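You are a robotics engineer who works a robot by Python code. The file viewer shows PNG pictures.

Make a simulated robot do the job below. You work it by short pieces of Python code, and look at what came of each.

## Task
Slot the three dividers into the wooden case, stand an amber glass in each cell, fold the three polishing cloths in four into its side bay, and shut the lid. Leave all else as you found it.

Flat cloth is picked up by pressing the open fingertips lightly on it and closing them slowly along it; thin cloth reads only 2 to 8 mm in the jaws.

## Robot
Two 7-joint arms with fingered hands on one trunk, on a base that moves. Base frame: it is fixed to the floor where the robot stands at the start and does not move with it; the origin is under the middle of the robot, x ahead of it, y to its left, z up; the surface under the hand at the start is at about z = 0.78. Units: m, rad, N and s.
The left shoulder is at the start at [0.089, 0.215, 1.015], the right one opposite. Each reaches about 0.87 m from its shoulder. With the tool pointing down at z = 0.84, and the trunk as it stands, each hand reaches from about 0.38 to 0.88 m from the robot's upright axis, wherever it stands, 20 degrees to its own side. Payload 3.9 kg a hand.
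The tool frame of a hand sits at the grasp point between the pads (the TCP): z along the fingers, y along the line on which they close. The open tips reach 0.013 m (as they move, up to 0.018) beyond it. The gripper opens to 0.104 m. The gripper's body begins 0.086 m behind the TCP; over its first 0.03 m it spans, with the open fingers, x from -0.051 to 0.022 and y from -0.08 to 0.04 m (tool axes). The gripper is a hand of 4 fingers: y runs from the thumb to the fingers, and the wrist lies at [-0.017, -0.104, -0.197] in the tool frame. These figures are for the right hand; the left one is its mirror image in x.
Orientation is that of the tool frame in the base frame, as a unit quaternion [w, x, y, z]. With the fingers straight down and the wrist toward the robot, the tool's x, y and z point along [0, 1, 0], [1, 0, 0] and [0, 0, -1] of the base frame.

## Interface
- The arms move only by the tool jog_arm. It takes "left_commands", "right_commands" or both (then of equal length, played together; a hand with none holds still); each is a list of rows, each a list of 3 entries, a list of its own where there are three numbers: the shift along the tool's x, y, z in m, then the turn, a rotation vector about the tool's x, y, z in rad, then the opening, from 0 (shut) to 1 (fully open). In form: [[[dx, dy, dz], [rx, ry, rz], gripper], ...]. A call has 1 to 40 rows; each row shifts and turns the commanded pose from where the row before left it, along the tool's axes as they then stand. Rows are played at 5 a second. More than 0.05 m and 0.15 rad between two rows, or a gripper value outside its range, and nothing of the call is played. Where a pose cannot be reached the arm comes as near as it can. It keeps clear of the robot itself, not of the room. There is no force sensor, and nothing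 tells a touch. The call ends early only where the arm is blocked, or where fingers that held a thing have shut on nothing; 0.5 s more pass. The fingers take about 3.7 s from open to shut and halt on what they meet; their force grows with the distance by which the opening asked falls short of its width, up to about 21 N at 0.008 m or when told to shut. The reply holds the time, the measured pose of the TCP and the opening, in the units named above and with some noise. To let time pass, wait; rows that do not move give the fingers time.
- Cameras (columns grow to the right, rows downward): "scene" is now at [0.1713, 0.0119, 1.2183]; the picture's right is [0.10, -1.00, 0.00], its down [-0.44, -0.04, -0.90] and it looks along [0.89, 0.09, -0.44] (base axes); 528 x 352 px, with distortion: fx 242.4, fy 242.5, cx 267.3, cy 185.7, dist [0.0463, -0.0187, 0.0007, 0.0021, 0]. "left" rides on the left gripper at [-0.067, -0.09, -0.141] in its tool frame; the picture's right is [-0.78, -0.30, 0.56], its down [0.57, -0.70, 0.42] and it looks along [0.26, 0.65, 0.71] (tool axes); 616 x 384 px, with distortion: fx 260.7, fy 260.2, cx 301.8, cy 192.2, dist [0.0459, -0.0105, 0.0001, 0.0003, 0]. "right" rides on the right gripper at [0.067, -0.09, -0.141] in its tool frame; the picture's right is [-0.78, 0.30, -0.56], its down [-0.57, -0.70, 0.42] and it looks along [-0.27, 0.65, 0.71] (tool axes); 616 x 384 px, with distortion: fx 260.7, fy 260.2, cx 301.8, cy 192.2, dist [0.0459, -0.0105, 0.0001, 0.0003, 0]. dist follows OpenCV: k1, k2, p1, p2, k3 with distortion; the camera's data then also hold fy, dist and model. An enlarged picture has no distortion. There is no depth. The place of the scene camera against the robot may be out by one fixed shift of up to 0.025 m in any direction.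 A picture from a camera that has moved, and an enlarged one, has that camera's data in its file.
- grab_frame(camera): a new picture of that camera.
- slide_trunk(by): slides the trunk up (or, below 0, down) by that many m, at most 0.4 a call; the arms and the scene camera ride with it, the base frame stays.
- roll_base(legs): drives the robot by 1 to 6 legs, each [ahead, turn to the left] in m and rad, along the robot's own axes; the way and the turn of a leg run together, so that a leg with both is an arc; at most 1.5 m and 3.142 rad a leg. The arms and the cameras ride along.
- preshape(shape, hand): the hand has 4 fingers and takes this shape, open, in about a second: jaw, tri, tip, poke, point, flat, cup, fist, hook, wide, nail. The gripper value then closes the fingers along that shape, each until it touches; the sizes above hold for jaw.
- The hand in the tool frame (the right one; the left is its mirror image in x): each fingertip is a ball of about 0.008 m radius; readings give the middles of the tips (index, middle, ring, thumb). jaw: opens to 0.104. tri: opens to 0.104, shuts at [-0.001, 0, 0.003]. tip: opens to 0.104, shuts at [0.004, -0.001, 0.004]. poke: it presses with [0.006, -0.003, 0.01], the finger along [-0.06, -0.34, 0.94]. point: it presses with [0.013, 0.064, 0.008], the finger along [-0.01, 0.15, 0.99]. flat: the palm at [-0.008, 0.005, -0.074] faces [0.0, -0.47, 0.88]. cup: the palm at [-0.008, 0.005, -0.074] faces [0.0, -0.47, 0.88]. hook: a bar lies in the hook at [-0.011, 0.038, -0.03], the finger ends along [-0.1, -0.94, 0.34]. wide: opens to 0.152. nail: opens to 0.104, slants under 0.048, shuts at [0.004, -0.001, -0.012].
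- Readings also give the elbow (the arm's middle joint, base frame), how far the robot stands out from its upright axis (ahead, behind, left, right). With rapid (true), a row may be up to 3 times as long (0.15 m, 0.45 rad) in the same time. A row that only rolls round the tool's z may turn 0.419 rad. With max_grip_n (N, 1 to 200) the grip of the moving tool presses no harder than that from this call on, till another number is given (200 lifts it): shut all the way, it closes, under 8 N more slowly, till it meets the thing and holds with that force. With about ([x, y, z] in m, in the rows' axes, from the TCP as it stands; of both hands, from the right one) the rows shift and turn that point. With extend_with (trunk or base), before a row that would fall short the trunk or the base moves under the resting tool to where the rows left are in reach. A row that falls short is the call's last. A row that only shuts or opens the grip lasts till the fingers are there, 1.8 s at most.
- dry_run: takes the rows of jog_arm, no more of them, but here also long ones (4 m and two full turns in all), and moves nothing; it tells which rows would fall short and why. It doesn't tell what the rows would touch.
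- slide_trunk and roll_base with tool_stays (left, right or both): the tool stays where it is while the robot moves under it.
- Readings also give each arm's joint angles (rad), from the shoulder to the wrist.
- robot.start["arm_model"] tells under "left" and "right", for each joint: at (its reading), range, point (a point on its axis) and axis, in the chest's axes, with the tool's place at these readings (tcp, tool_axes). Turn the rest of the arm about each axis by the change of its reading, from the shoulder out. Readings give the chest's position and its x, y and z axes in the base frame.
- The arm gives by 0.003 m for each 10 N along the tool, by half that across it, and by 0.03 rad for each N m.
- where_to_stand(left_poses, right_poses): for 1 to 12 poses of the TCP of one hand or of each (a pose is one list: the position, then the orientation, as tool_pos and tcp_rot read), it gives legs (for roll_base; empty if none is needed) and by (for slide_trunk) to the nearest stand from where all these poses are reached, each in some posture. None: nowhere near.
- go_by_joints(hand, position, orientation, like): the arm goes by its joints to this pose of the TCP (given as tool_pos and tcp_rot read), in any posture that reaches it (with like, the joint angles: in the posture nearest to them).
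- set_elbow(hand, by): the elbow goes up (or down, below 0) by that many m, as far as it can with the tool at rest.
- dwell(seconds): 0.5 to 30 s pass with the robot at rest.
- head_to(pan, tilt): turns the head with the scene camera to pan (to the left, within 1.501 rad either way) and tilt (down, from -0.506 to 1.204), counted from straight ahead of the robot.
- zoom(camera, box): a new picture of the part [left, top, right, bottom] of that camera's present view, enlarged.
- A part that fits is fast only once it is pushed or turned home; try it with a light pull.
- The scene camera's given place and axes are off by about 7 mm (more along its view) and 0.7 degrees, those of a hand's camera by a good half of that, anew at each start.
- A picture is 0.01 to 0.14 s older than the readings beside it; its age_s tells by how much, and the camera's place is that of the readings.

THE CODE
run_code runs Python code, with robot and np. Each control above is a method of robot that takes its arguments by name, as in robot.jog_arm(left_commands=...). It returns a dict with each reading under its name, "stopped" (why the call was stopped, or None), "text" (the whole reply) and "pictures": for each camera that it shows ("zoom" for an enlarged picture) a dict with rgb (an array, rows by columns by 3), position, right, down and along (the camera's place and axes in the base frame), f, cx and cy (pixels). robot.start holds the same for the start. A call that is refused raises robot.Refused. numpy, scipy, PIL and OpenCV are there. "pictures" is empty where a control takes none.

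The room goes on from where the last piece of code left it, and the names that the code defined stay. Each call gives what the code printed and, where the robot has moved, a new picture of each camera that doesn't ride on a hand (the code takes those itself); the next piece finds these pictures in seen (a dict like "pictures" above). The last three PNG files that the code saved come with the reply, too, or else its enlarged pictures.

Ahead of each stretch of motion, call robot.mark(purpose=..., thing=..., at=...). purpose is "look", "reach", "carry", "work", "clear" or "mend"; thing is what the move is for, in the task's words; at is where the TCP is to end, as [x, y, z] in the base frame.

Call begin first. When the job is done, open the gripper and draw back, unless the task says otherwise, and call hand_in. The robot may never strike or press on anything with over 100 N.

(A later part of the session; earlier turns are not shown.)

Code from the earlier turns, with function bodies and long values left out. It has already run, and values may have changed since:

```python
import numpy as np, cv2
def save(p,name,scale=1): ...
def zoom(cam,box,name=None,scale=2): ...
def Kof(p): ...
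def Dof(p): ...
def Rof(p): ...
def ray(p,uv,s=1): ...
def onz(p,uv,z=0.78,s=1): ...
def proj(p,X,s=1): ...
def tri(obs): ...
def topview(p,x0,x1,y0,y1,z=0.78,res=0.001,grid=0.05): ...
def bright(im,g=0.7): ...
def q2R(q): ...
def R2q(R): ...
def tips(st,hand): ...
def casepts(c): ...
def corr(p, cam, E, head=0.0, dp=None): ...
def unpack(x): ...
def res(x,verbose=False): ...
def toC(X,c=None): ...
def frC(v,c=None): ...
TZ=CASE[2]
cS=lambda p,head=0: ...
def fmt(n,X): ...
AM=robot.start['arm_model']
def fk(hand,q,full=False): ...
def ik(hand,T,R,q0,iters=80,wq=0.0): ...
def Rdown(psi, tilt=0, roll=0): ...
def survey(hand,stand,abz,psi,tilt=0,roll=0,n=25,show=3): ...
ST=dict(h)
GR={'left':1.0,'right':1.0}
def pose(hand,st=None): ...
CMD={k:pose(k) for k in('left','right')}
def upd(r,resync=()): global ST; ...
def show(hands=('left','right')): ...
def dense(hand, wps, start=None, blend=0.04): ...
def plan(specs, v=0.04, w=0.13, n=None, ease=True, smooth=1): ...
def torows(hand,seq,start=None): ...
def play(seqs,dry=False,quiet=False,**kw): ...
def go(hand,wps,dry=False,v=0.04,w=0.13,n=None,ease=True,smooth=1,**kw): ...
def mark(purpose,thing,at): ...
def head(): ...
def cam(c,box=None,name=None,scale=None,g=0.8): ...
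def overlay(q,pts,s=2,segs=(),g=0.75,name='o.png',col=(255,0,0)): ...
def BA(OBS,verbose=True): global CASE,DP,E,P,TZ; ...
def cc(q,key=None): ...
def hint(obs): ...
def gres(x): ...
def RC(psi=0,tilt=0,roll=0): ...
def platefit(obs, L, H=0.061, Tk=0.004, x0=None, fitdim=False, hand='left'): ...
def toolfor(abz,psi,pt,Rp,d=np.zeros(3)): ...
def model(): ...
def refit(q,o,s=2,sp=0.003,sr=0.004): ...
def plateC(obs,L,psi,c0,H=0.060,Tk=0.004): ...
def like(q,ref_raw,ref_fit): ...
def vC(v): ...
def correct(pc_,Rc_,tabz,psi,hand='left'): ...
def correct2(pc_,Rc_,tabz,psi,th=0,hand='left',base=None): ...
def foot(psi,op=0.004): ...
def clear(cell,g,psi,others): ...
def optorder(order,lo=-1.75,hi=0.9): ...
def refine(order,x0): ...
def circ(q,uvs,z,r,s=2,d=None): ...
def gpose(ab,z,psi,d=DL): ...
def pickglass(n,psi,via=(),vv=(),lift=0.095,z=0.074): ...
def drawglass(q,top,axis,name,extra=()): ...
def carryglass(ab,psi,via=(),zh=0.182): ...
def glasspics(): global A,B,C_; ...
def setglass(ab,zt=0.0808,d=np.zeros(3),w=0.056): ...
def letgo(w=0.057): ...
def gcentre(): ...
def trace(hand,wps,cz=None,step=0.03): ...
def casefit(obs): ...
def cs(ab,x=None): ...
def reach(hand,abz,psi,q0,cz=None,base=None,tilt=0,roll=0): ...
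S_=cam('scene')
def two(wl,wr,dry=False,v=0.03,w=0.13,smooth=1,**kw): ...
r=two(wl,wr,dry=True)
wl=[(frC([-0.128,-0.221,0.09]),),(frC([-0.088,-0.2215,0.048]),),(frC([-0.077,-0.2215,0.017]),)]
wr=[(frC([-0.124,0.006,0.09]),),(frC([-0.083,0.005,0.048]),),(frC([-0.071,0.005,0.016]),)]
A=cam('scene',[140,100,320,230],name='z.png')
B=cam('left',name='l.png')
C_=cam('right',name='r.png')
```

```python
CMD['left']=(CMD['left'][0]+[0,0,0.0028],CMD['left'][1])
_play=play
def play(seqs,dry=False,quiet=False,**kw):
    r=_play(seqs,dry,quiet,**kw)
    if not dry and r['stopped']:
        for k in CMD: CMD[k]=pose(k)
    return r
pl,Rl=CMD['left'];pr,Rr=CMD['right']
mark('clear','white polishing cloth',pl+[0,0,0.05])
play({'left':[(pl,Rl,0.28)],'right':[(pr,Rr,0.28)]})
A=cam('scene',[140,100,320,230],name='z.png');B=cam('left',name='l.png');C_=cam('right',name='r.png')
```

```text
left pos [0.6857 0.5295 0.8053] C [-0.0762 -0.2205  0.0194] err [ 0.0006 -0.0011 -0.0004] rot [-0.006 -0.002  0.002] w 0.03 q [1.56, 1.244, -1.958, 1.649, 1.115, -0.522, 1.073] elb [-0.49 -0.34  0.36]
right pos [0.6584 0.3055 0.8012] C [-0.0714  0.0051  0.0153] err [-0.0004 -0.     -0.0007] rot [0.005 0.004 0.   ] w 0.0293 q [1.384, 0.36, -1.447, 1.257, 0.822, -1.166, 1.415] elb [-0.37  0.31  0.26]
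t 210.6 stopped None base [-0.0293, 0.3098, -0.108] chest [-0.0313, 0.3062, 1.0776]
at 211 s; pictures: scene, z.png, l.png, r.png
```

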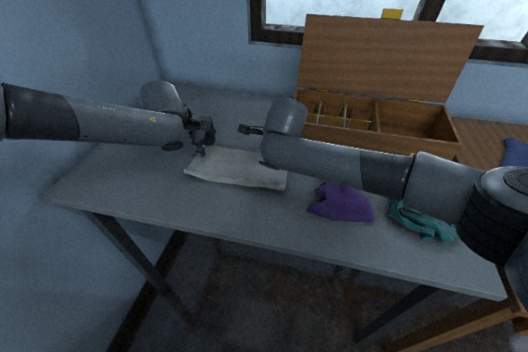

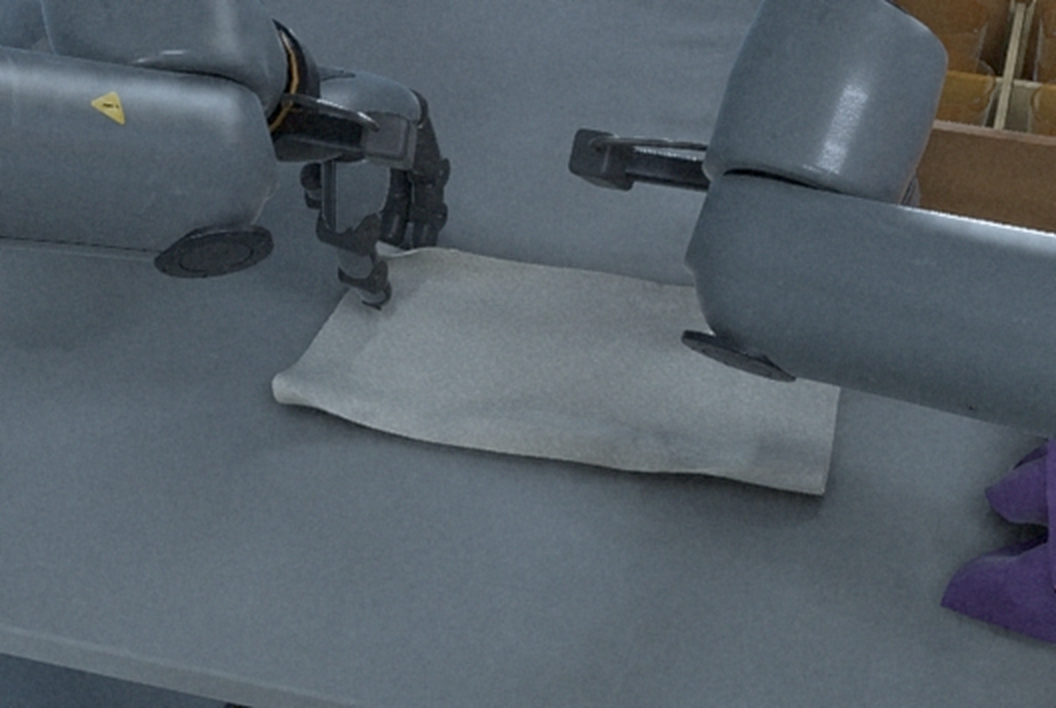

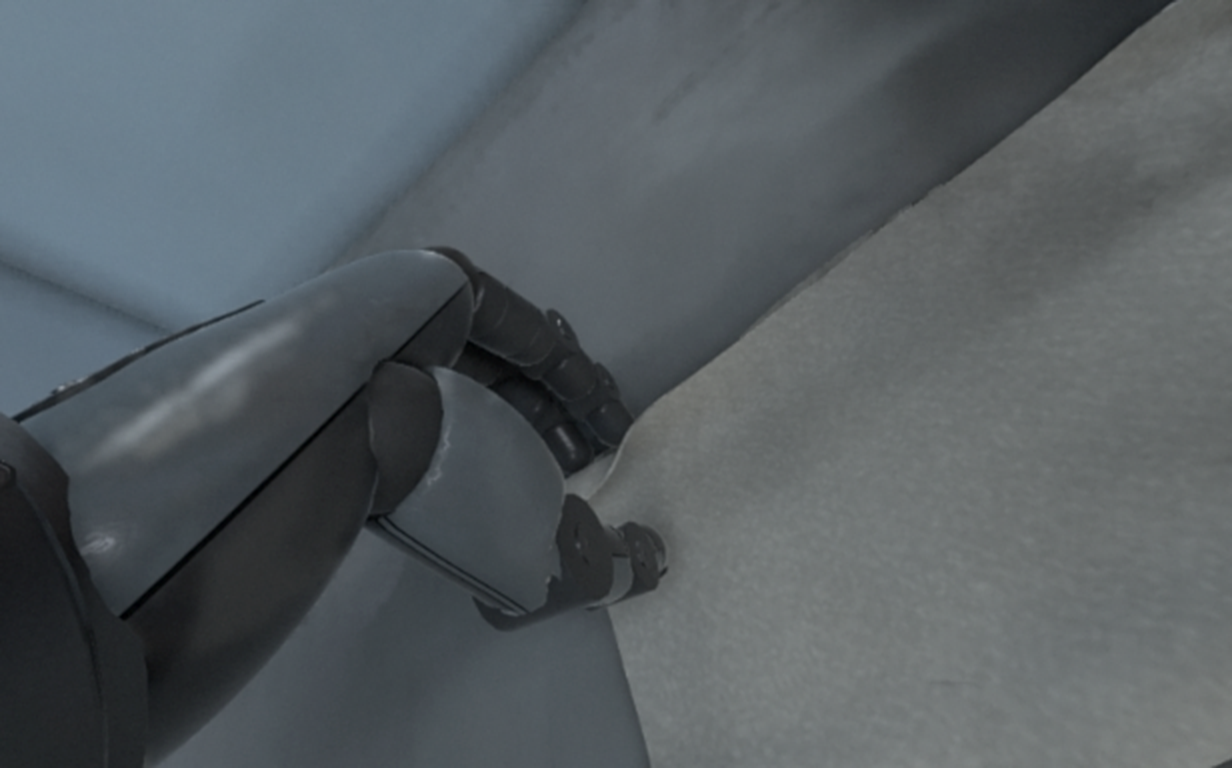

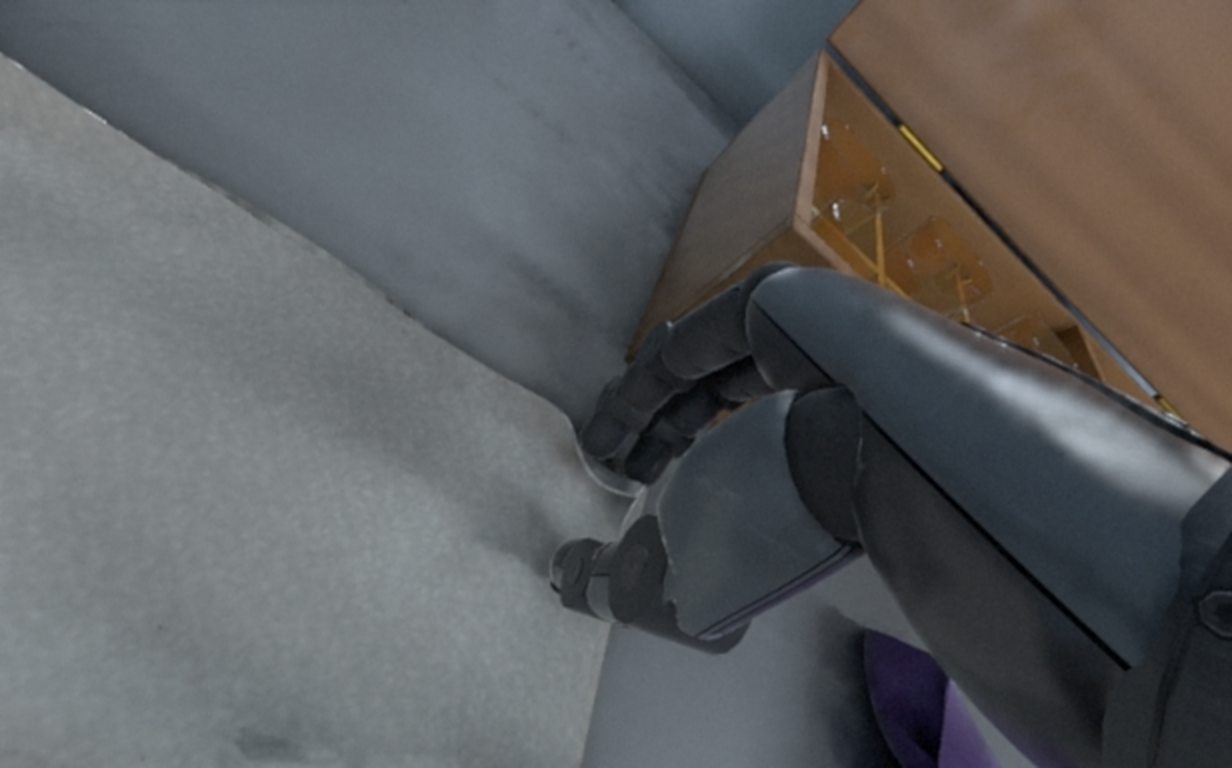

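```python
wl=[(pl+vC([0.008,0,0.012]),),(pl+vC([0.008,0,0.05]),),(frC([-0.115,-0.235,0.10]),RC(-np.pi/2),0.39)]
wr=[(pr+vC([0.008,0,0.012]),),(pr+vC([0.004,0,0.05]),),(frC([-0.15,0.20,0.18]),RC(1.0),0.39)]
r=two(wl,wr,dry=True)
if 'every row' in r['text']:
    mark('reach','white polishing cloth',frC([-0.12,-0.235,0.01]))
    two(wl,wr,v=[0.008,0.02,0.04],w=0.14)
    A=cam('scene',[160,120,320,220],name='z.png');B=cam('left',name='l.png');C_=cam('right',name='r.png')
```

```text
dry 16 every row is in reach
left fingertips at the last pose, as now bent (base frame): [[0.637, 0.528, 0.882], [0.657, 0.524, 0.882], [0.68, 0.551, 0.94], [0.653, 0.572, 0.883]]
right fingertips at the last pose, as now bent (base frame): [[0.561, 0.146, 0.961], [0.576, 0.133, 0.961], [0.571, 0.098, 1.019], [0.538, 0.106, 0.962]]
left pos [0.6492 0.5483 0.8856] C [-0.115  -0.234   0.0997] err [-0.0002 -0.001  -0.0003] rot [ 0.002 -0.     0.003] w 0.0395 q [1.412, 1.038, -1.312, 0.904, 2.323, -1.501, -1.478] elb [-0.45 -0.3   0.33]
right pos [0.5529 0.1241 0.9652] C [-0.15    0.1996  0.1793] err [ 0.0001  0.0004 -0.0007] rot [-0.002  0.001  0.001] w 0.0395 q [1.312, 1.222, -1.042, 1.874, 1.712, -1.035, -0.023] elb [-0.46  0.53  0.34]
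t 214.5 stopped None base [-0.0293, 0.3098, -0.108] chest [-0.0311, 0.3064, 1.0766]
at 214 s; pictures: scene, z.png, l.png, r.png
```

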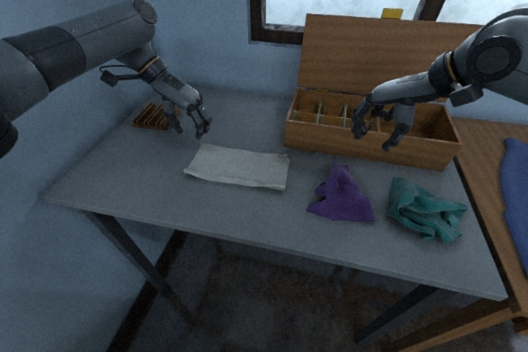

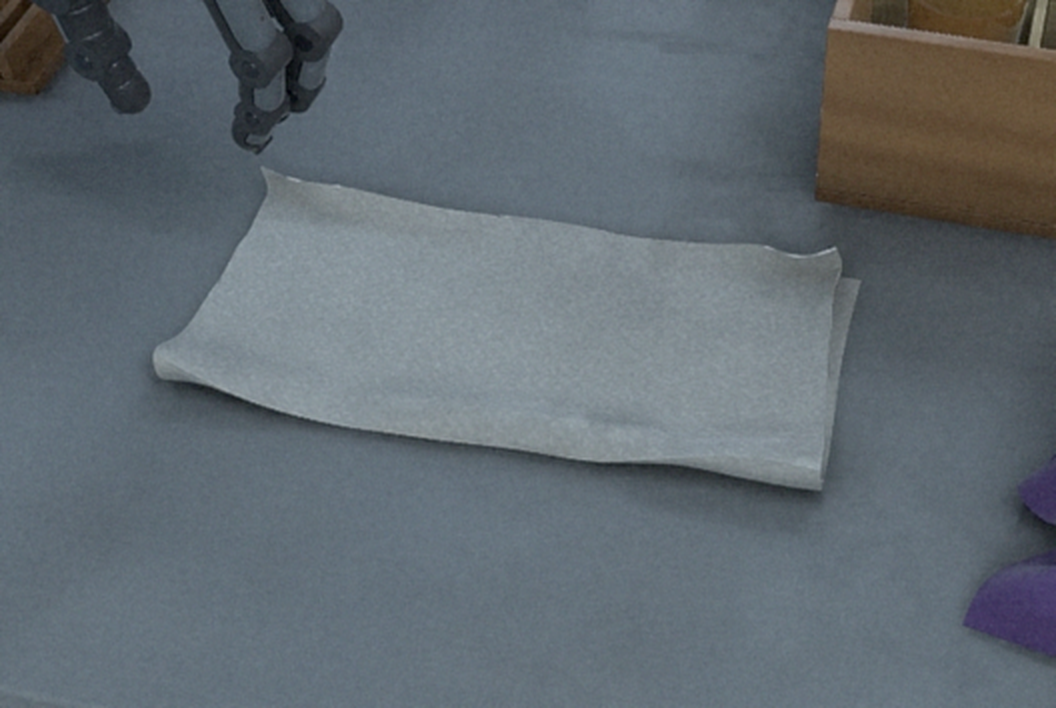

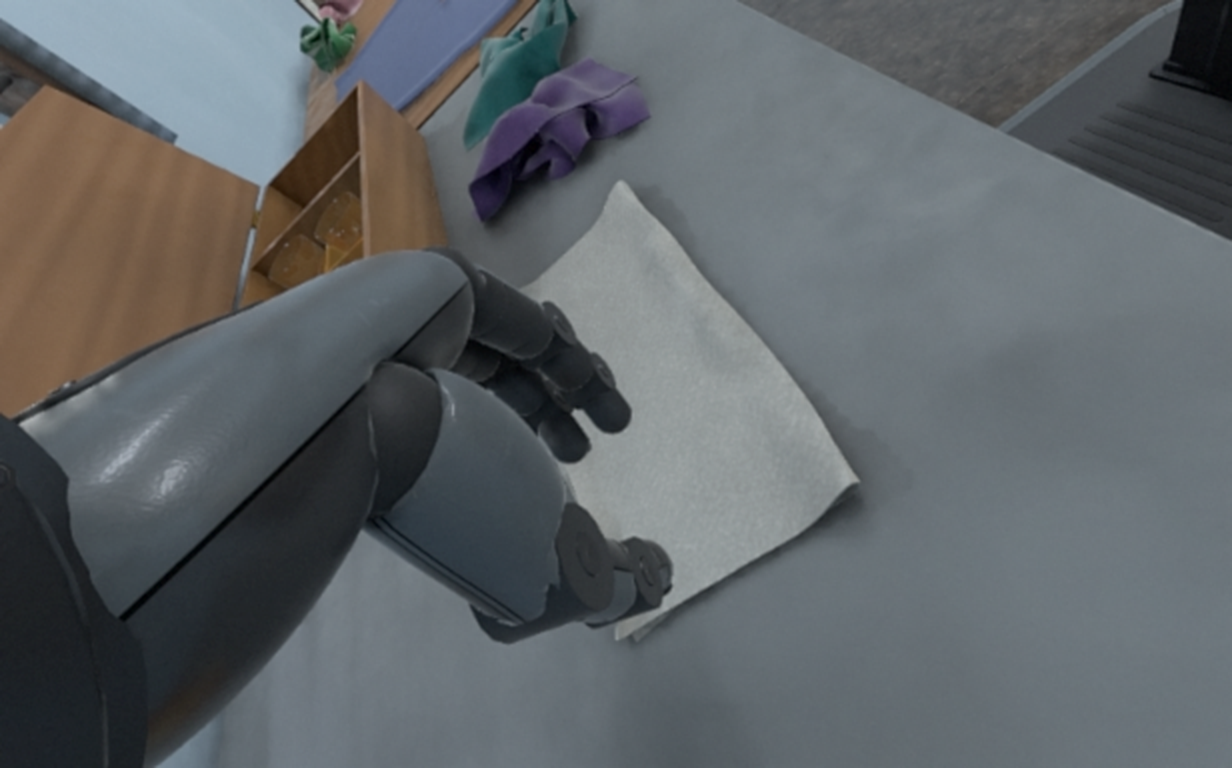

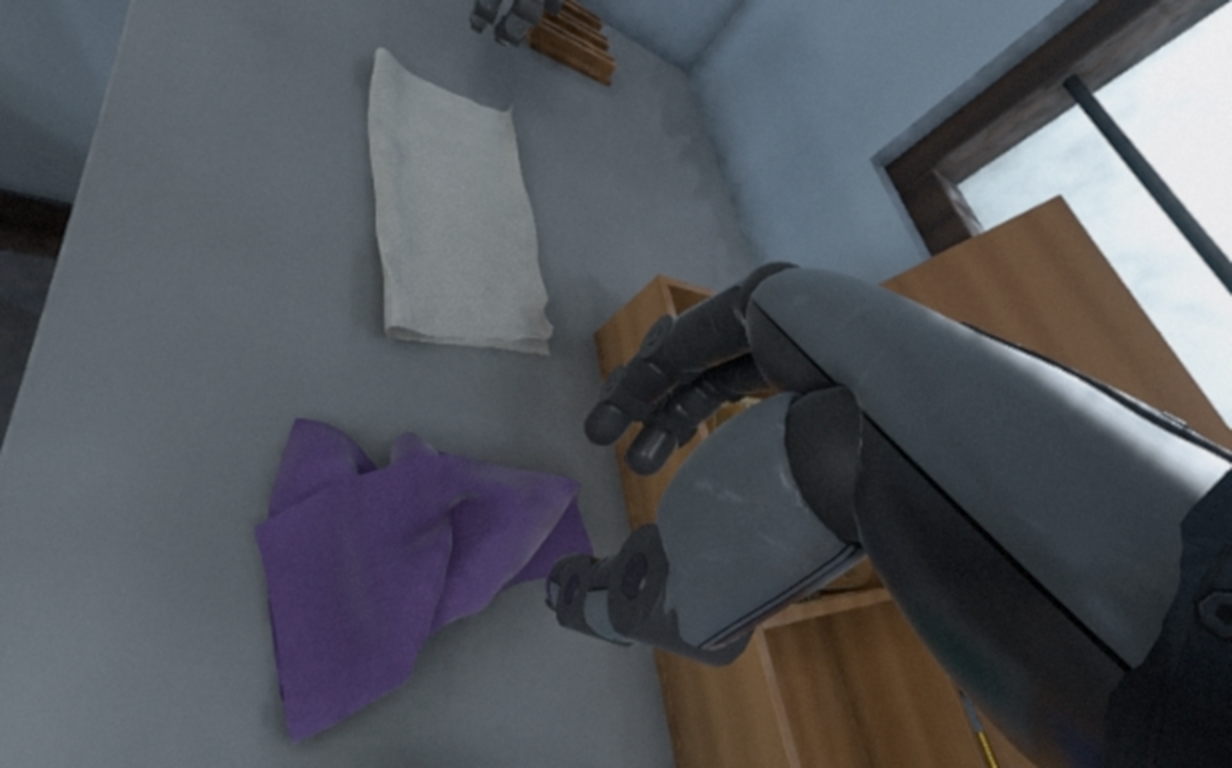

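```python
print([toC(onz(A,u,TZ+0.002,2)) for u in((267,198),(225,272),(185,335),(160,378),(860,280),(822,490),(500,216),(500,452))])
print([toC(onz(B,u,TZ+0.002,2)) for u in((633,641),(740,570),(820,520),(856,492))])
print([toC(onz(C_,u,TZ+0.002,2)) for u in((549,353),(387,336))])
Zl=cam('left',[280,220,460,340],name='l.png')
```

```text
[array([-0.0588, -0.2485,  0.002 ]), array([-0.1109, -0.2459,  0.002 ]), array([-0.1521, -0.2456,  0.002 ]), array([-0.1782, -0.2445,  0.002 ]), array([-0.0496,  0.0289,  0.002 ]), array([-0.1741,  0.0346,  0.002 ]), array([-0.0455, -0.1395,  0.002 ]), array([-0.1846, -0.0945,  0.002 ])]
[array([-0.0506, -0.2511,  0.002 ]), array([-0.1128, -0.2479,  0.002 ]), array([-0.1541, -0.2466,  0.002 ]), array([-0.1727, -0.244 ,  0.002 ])]
[array([-0.0484,  0.0341,  0.002 ]), array([-0.1731,  0.0401,  0.002 ])]
at 214 s; pictures: l.png
```

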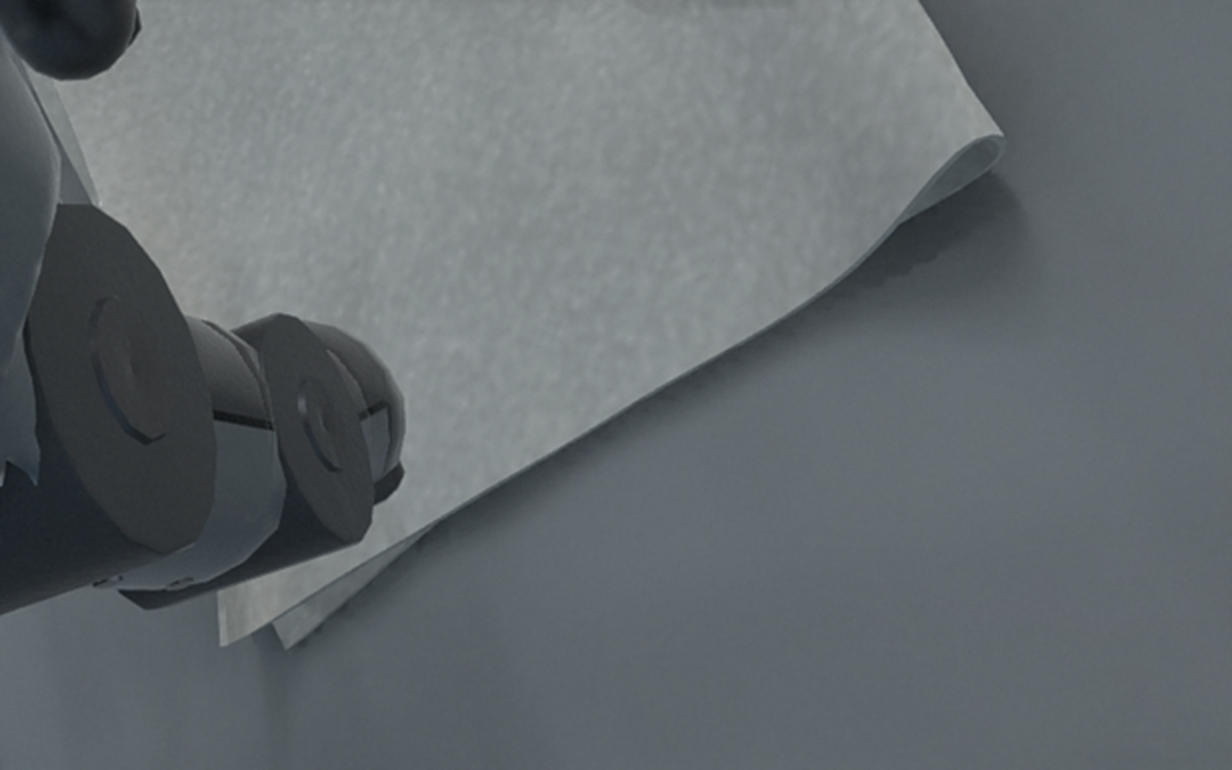

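```python
def pinch(hand,ab,psi,w=0.046,z=0.0085,tilt=0.05,via=(),vv=(),thing='polishing cloth',close=True,press=0.002):
    p_=frC([ab[0],ab[1],z]);R_=RC(psi,tilt);g=w/0.104
    wp=list(via)+[(p_+[0,0,0.025],R_,g),(p_+[0,0,0.006],),(p_,)]
    r=go(hand,wp,dry=True)
    if 'every row' not in r['text']: return False
    mark('reach',thing,p_)
    go(hand,wp,v=list(vv)+[0.035,0.012,0.003],w=0.14,smooth=0)
    ez=ST[hand+'_tool_pos'][2]-p_[2]
    if close: shut(hand,dz=min(0,ez-press-0.0005) if ez<press else 0)
    return True
def shut(hand,dz=0):
    p_,R_=CMD[hand];g=GR[hand];p_=p_+[0,0,dz]
    gs=([g] if dz else [])+list(np.arange(g-0.055,0.03,-0.055))+[0,0,0]
    play({hand:[(p_,R_,x) for x in gs]});print(ST[hand+'_fingertips'])
pinch('left',(-0.108,-0.226),-np.pi/2,tilt=0.06,thing='white polishing cloth')
B=cam('left',[220,150,460,340],name='l.png');A=cam('scene',[160,120,260,200],name='z.png')
```

```text
dry 4 every row is in reach
left fingertips at the last pose, as now bent (base frame): [[0.642, 0.512, 0.792], [0.662, 0.509, 0.792], [0.686, 0.544, 0.848], [0.66, 0.567, 0.79]]
left pos [0.6556 0.5384 0.7972] C [-0.1073 -0.2251  0.0113] err [ 0.0006 -0.001   0.0028] rot [0.006 0.006 0.004] w 0.0452 q [1.288, 0.866, -1.285, 0.679, 2.327, -1.459, -1.641] elb [-0.43 -0.27  0.28]
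t 216.2 stopped None base [-0.0293, 0.3098, -0.108] chest [-0.0321, 0.306, 1.0771]
left pos [0.6553 0.5382 0.7964] C [-0.1075 -0.2248  0.0105] err [ 0.0003 -0.0012  0.002 ] rot [0.002 0.006 0.004] w 0.0099 q [1.285, 0.864, -1.281, 0.674, 2.33, -1.461, -1.644] elb [-0.43 -0.27  0.28]
t 220.1 stopped None base [-0.0293, 0.3098, -0.108] chest [-0.032, 0.3061, 1.077]
[[-0.0086, 0.0139, 0.0036], [0.0111, 0.0112, 0.0031], [0.0303, -0.0046, -0.0639], [-0.0012, -0.003, 0.0006]]
at 220 s; pictures: scene, l.png, z.png
```

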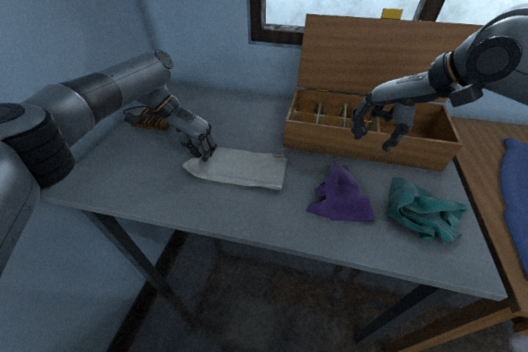

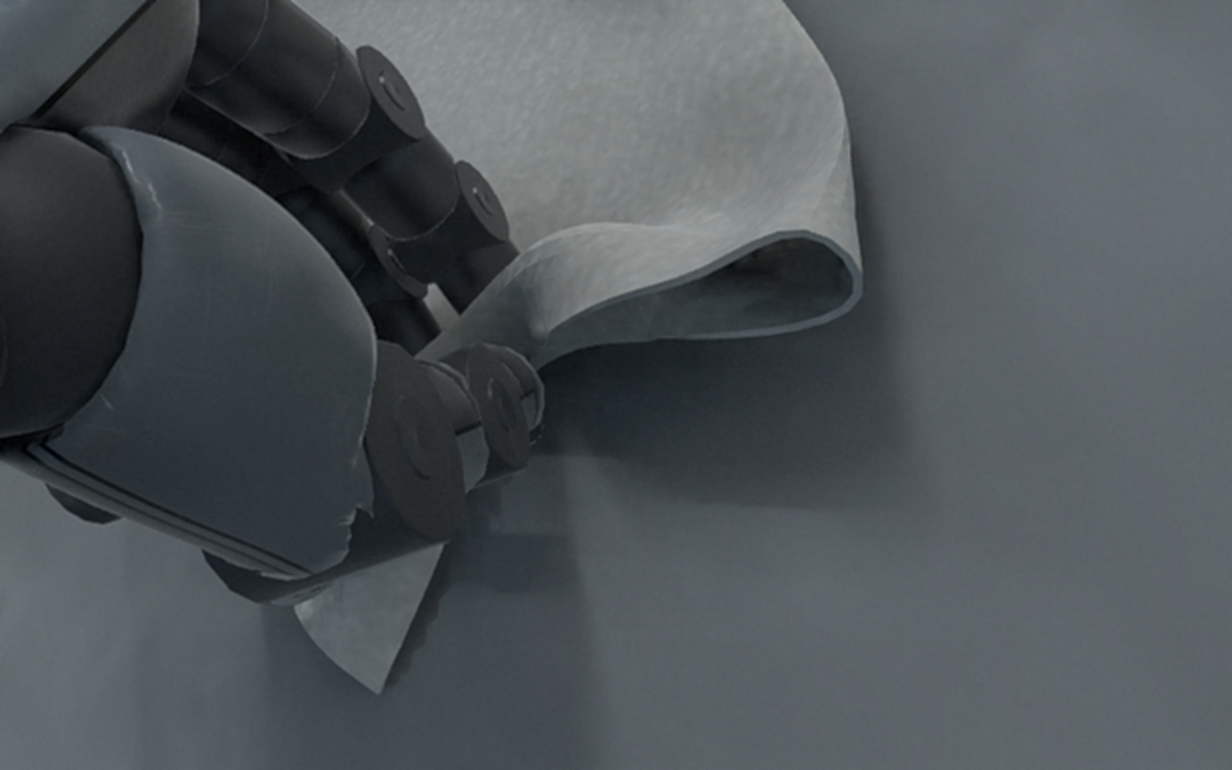

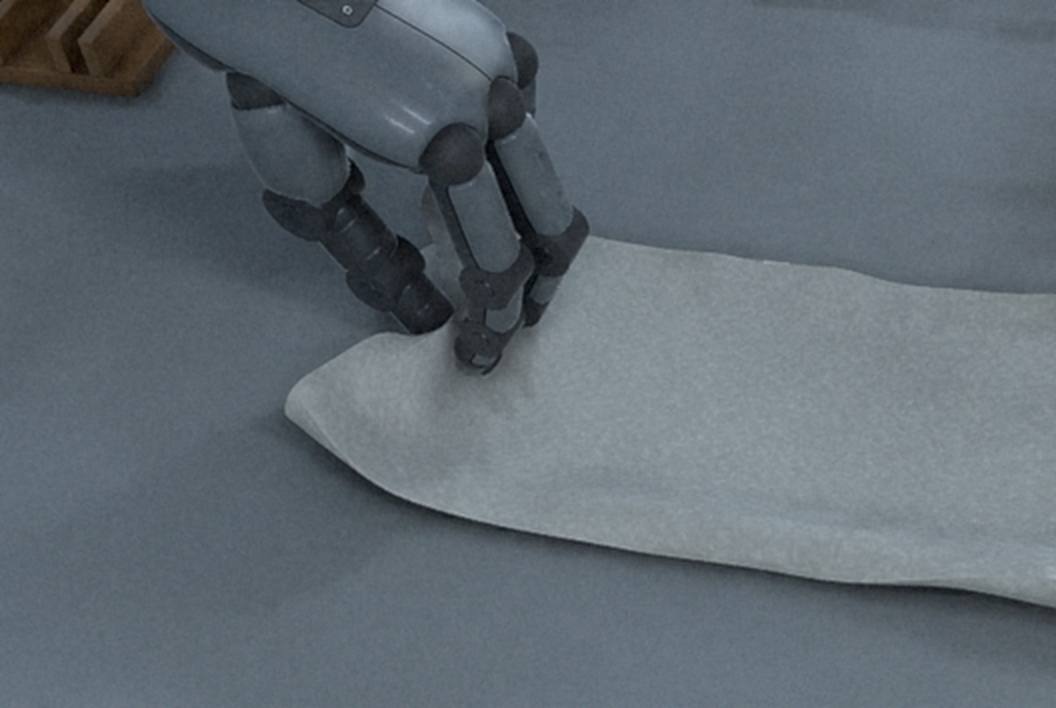

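```python
show()
qs=cam('scene',name='s.png')
ql=cam('left',name='l.png')
qr=cam('right',name='r.png')
```

```text
left pos [0.6553 0.5382 0.7964] C [-0.1075 -0.2248  0.0105] err [ 0.0003 -0.0012  0.002 ] rot [0.002 0.006 0.004] w 0.0099 q [1.285, 0.864, -1.281, 0.674, 2.33, -1.461, -1.644] elb [-0.43 -0.27  0.28]
right pos [0.5522 0.1236 0.9654] C [-0.1506  0.2002  0.1795] err [-0.0006 -0.0001 -0.0005] rot [-0.002  0.001  0.001] w 0.0395 q [1.312, 1.222, -1.044, 1.874, 1.712, -1.035, -0.021] elb [-0.46  0.53  0.34]
t 220.1 stopped None base [-0.0293, 0.3098, -0.108] chest [-0.032, 0.3061, 1.077]
at 220 s; pictures: s.png, l.png, r.png
```

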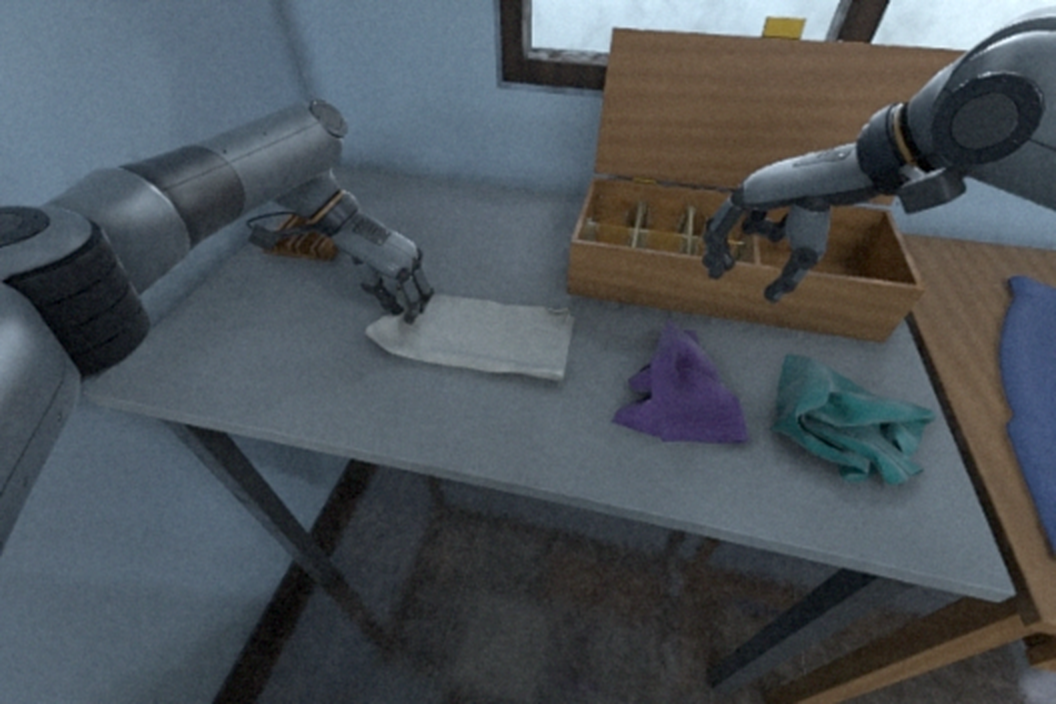

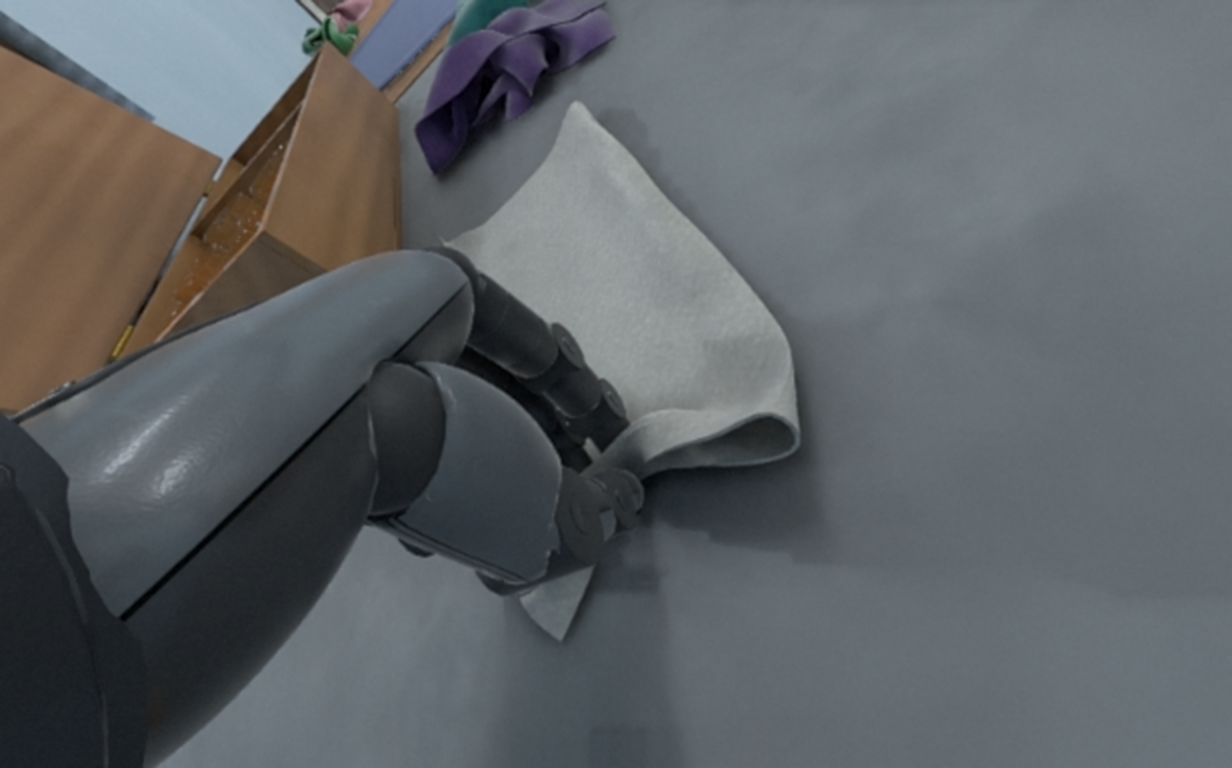

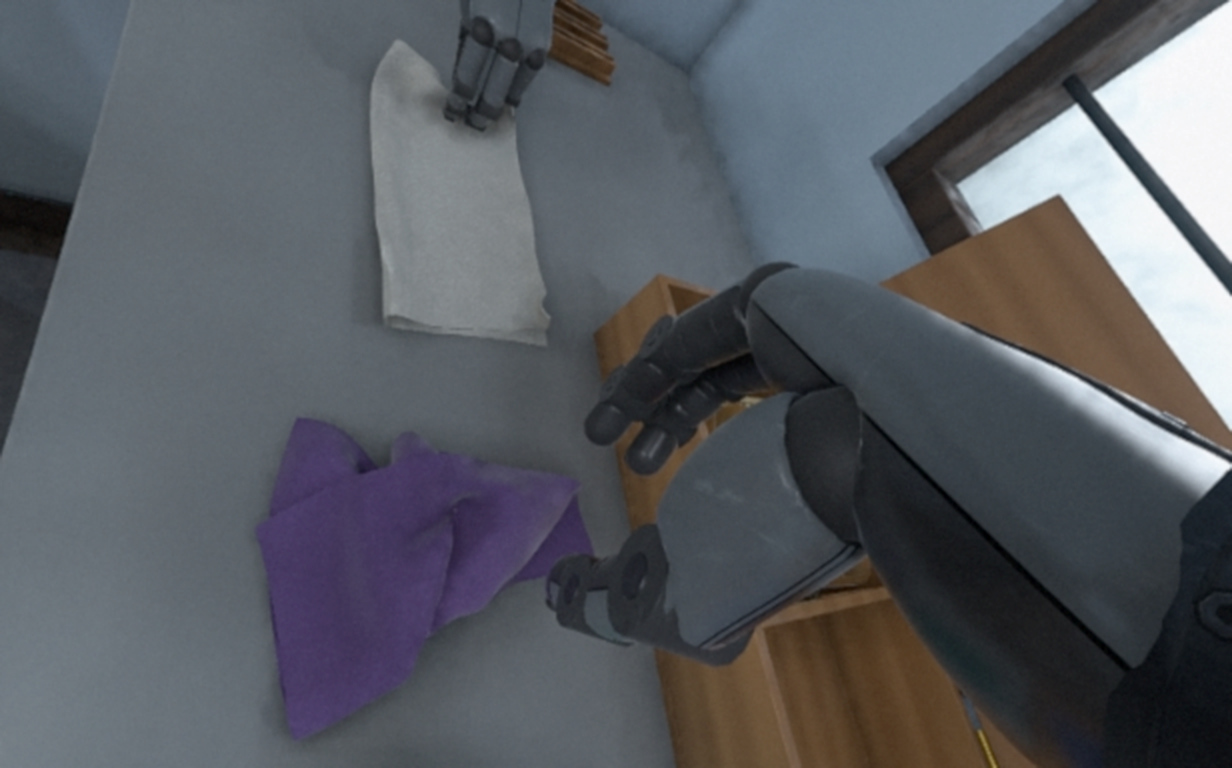

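```python
for nm,uv,h in [('near right',(385,326),0.004),('far right',(546,345),0.002),('top far right',(548,318),0.005),('near left',(398,40),0.015),('near mid',(372,150),0.005),('far mid',(520,180),0.003)]:
    print(nm,toC(onz(qr,uv,TZ+h,2)).round(4))
for nm,uv,h in [('near right',(562,380),0.002),('far right',(574,312),0.002),('near left',(366,331),0.015)]:
    print(nm,toC(onz(qs,uv,TZ+h,2)).round(4))
print(toC(tri([(qr,(398,40),2),(qs,(366,331),2),(ql,(798,435),2)])[0]) if isinstance(tri([(qr,(398,40),2),(qs,(366,331),2),(ql,(798,435),2)]),tuple) else toC(tri([(qr,(398,40),2),(qs,(366,331),2),(ql,(798,435),2)])))
```

```text
near right [-0.1753  0.034   0.004 ]
far right [-0.0505  0.0273  0.002 ]
top far right [-0.0465  0.0022  0.005 ]
near left [-0.162  -0.2523  0.015 ]
near mid [-0.1823 -0.1222  0.005 ]
far mid [-0.0521 -0.1508  0.003 ]
near right [-0.1736  0.0249  0.002 ]
far right [-0.0381  0.0169  0.002 ]
near left [-0.1602 -0.2547  0.015 ]
[-0.1631 -0.2516  0.017 ]
at 220 s; pictures: none, as the robot has not moved
```

```python
Rm=RC(-np.pi/2,0.06);Re=RC(-np.pi/2,0.15)
wp=[(frC([-0.1075,-0.216,0.04]),Rm),(frC([-0.107,-0.18,0.085]),),(frC([-0.106,-0.115,0.108]),),(frC([-0.105,-0.05,0.088]),),(frC([-0.104,-0.012,0.052]),Re),(frC([-0.104,0.0,0.028]),)]
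r=go('left',wp,dry=True,v=0.025)
if 'every row' in r['text']:
    mark('work','white polishing cloth: second fold',wp[-1][0])
    go('left',wp,v=[0.018,0.025,0.028,0.028,0.022,0.014])
    ql=cam('left',name='l.png');qr=cam('right',name='r.png');qs=cam('scene',box=[170,110,350,230],name='s.png')
```

```text
dry 14 every row is in reach
left fingertips at the last pose, as now bent (base frame): [[0.616, 0.301, 0.812], [0.635, 0.302, 0.812], [0.658, 0.324, 0.876], [0.626, 0.318, 0.813]]
left pos [0.6262 0.314  0.8135] C [-0.1045  0.0012  0.0276] err [-0.0006 -0.0011 -0.0004] rot [-0.003  0.     0.006] w 0.0099 q [1.37, 0.775, -1.346, 1.098, 2.36, -1.089, -1.269] elb [-0.41 -0.24  0.29]
t 223.5 stopped None base [-0.0293, 0.3098, -0.108] chest [-0.0314, 0.3058, 1.0772]
at 224 s; pictures: scene, l.png, r.png, s.png
```

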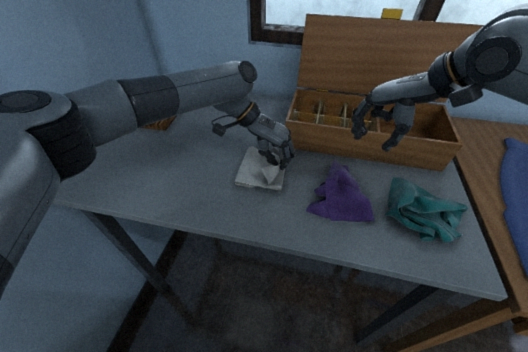

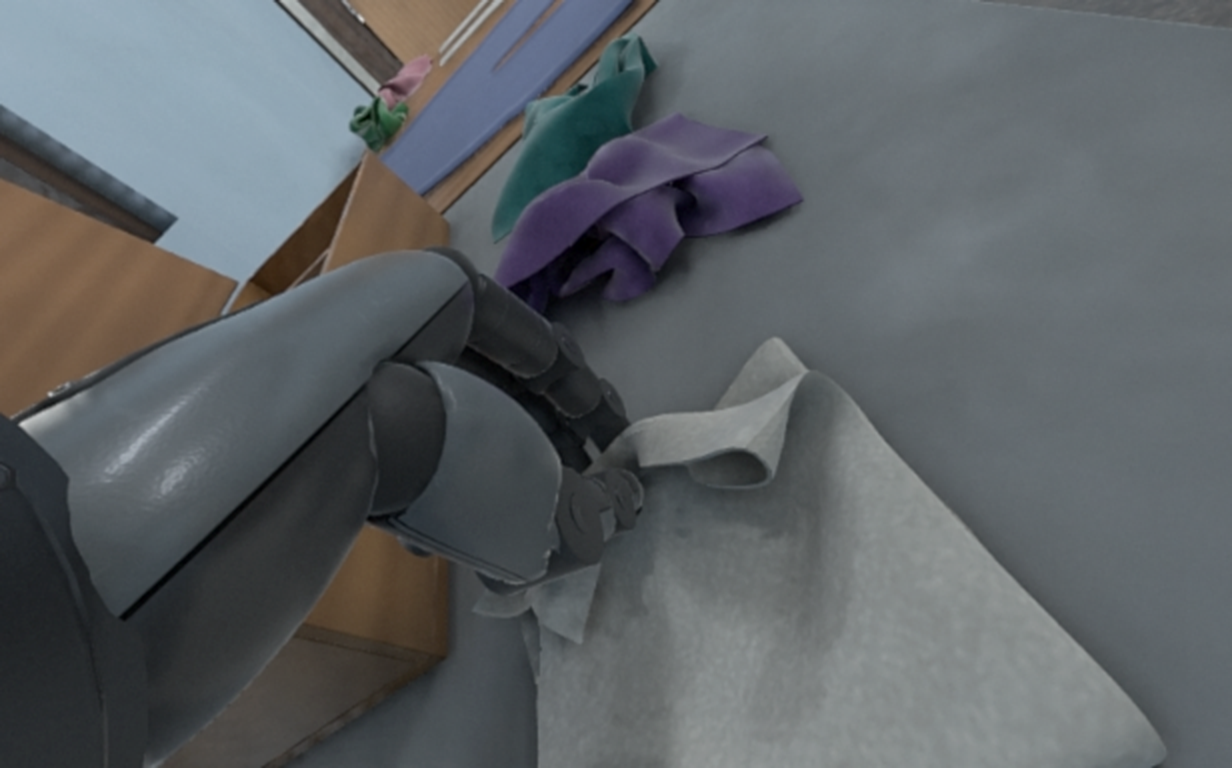

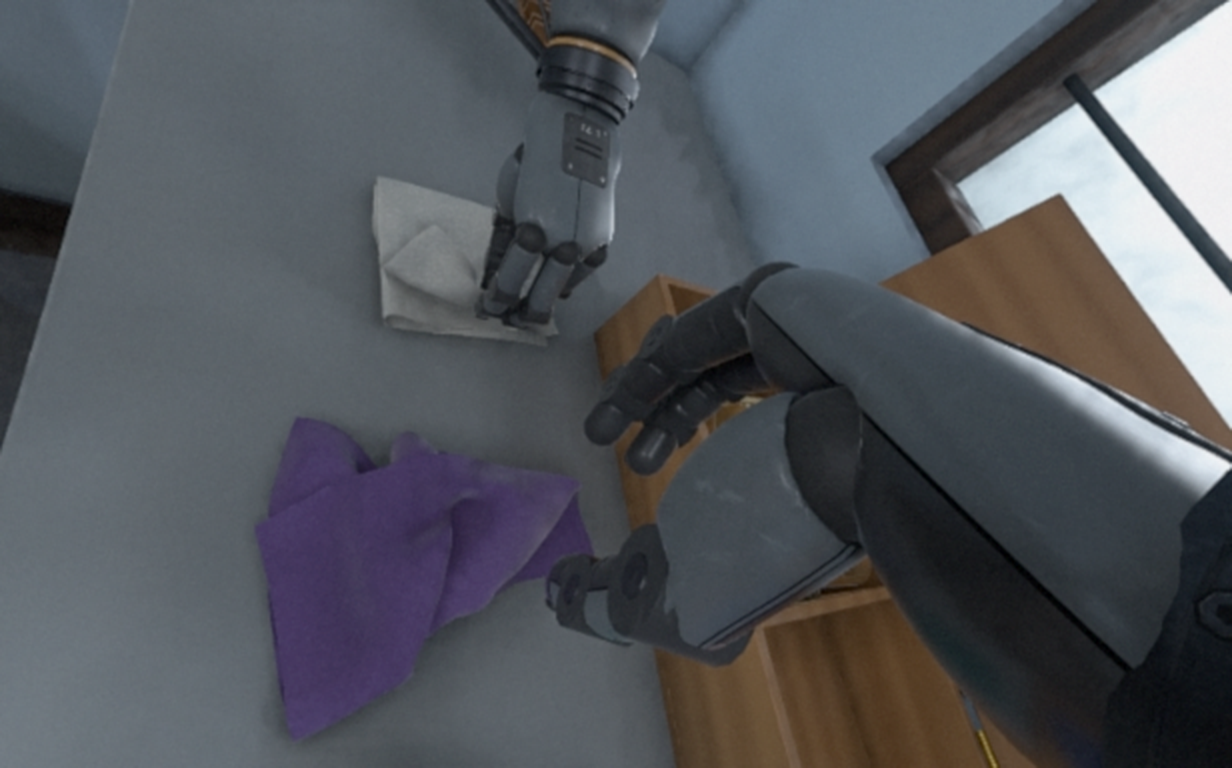

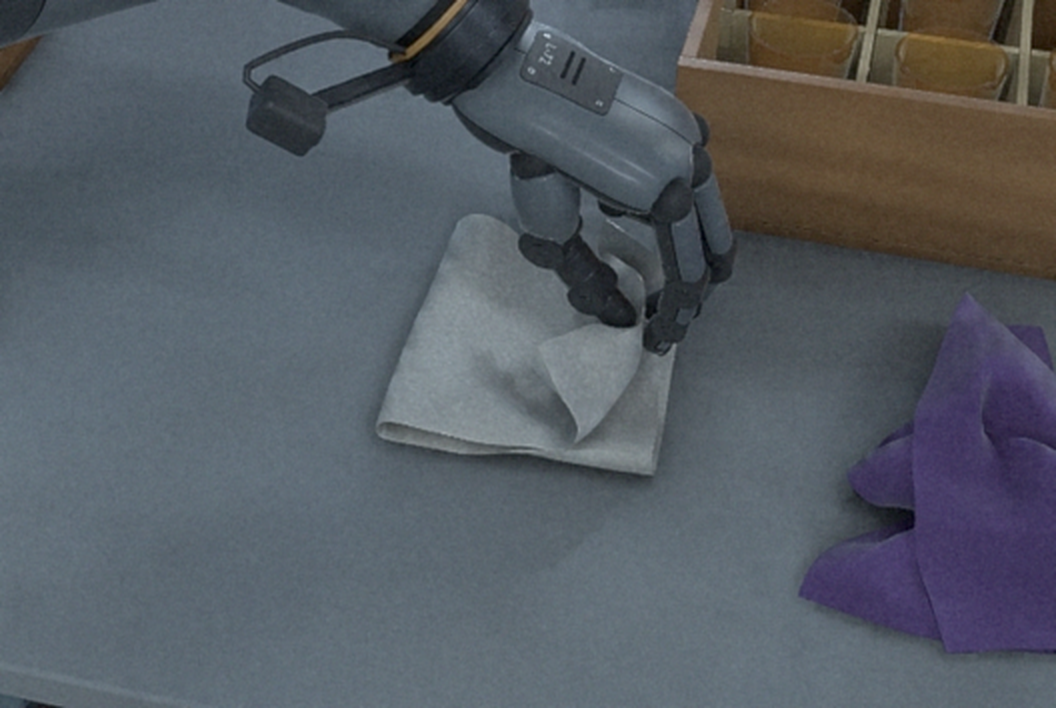

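```python
for nm,uv,h in [('near crease',(378,430),0.007),('near right',(655,474),0.002),('far crease',(465,216),0.007),('fold pt',(578,440),0.014)]:
    print(nm,toC(onz(qs,uv,TZ+h,2)).round(4))
for nm,uv,h in [('near crease',(377,178),0.008),('near right',(385,326),0.003),('far right',(546,345),0.002),('mid crease',(490,207),0.008)]:
    print(nm,toC(onz(qr,uv,TZ+h,2)).round(4))
print(AM['left']['range'])
for t in (-0.3,-0.5,-0.7):
    wp=[(frC([-0.104,0.006,0.025]),RC(-np.pi/2,t))]
    trace('left',wp)
r=go('left',[(frC([-0.104,0.006,0.025]),RC(-np.pi/2,-0.5))],dry=True)
```

```text
near crease [-0.1825 -0.0985  0.007 ]
near right [-0.1747  0.0268  0.002 ]
far crease [-0.029  -0.1017  0.007 ]
fold pt [-0.1735 -0.0086  0.014 ]
near crease [-0.1794 -0.0914  0.008 ]
near right [-0.1746  0.0337  0.003 ]
far right [-0.0502  0.0276  0.002 ]
mid crease [-0.0891 -0.0986  0.008 ]
[[-1.15192, 2.96706], [-0.40143, 2.56563], [-2.56563, 2.56563], [0.03491, 2.51327], [-2.86234, 2.86234], [-2.00713, 2.00713], [-3.00197, 3.00197]]
err 0.0001 minb -0.238 margin 0.55 [ 1.58  0.64 -1.61  1.13  2.1  -1.11 -0.94] elb [-0.39 -0.19  0.33] wr [-0.09 -0.04  0.24]
err 0.0001 minb -0.238 margin 0.54 [ 1.65  0.53 -1.7   1.08  2.01 -1.19 -0.84] elb [-0.38 -0.16  0.34] wr [-0.09  0.01  0.25]
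err 0.0002 minb -0.238 margin 0.54 [ 1.68  0.39 -1.78  0.98  1.94 -1.28 -0.77] elb [-0.38 -0.12  0.34] wr [-0.09  0.05  0.24]
dry 7 every row is in reach
left fingertips at the last pose, as now bent (base frame): [[0.616, 0.3, 0.8], [0.635, 0.299, 0.803], [0.651, 0.278, 0.869], [0.625, 0.312, 0.813]]
at 224 s; pictures: scene
```

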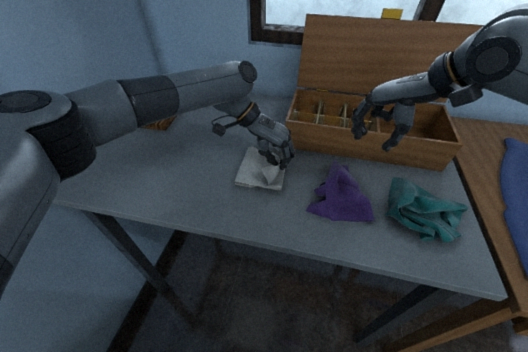

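```python
p_=frC([-0.104,0.001,0.028])
mark('work','white polishing cloth: lay the hem outward',p_)
go('left',[(p_,RC(-np.pi/2,-0.55))])
ql=cam('left',name='l.png');qr=cam('right',name='r.png');qs=cam('scene',box=[170,110,350,230],name='s.png')
```

```text
left pos [0.6263 0.3134 0.8137] C [-0.1043  0.0018  0.0278] err [-0.0004 -0.0008 -0.0002] rot [ 0.001  0.007 -0.001] w 0.0095 q [1.669, 0.518, -1.73, 1.086, 1.991, -1.201, -0.813] elb [-0.38 -0.15  0.35]
t 225.6 stopped None base [-0.0293, 0.3098, -0.108] chest [-0.0315, 0.306, 1.0764]
at 226 s; pictures: scene, l.png, r.png, s.png
```

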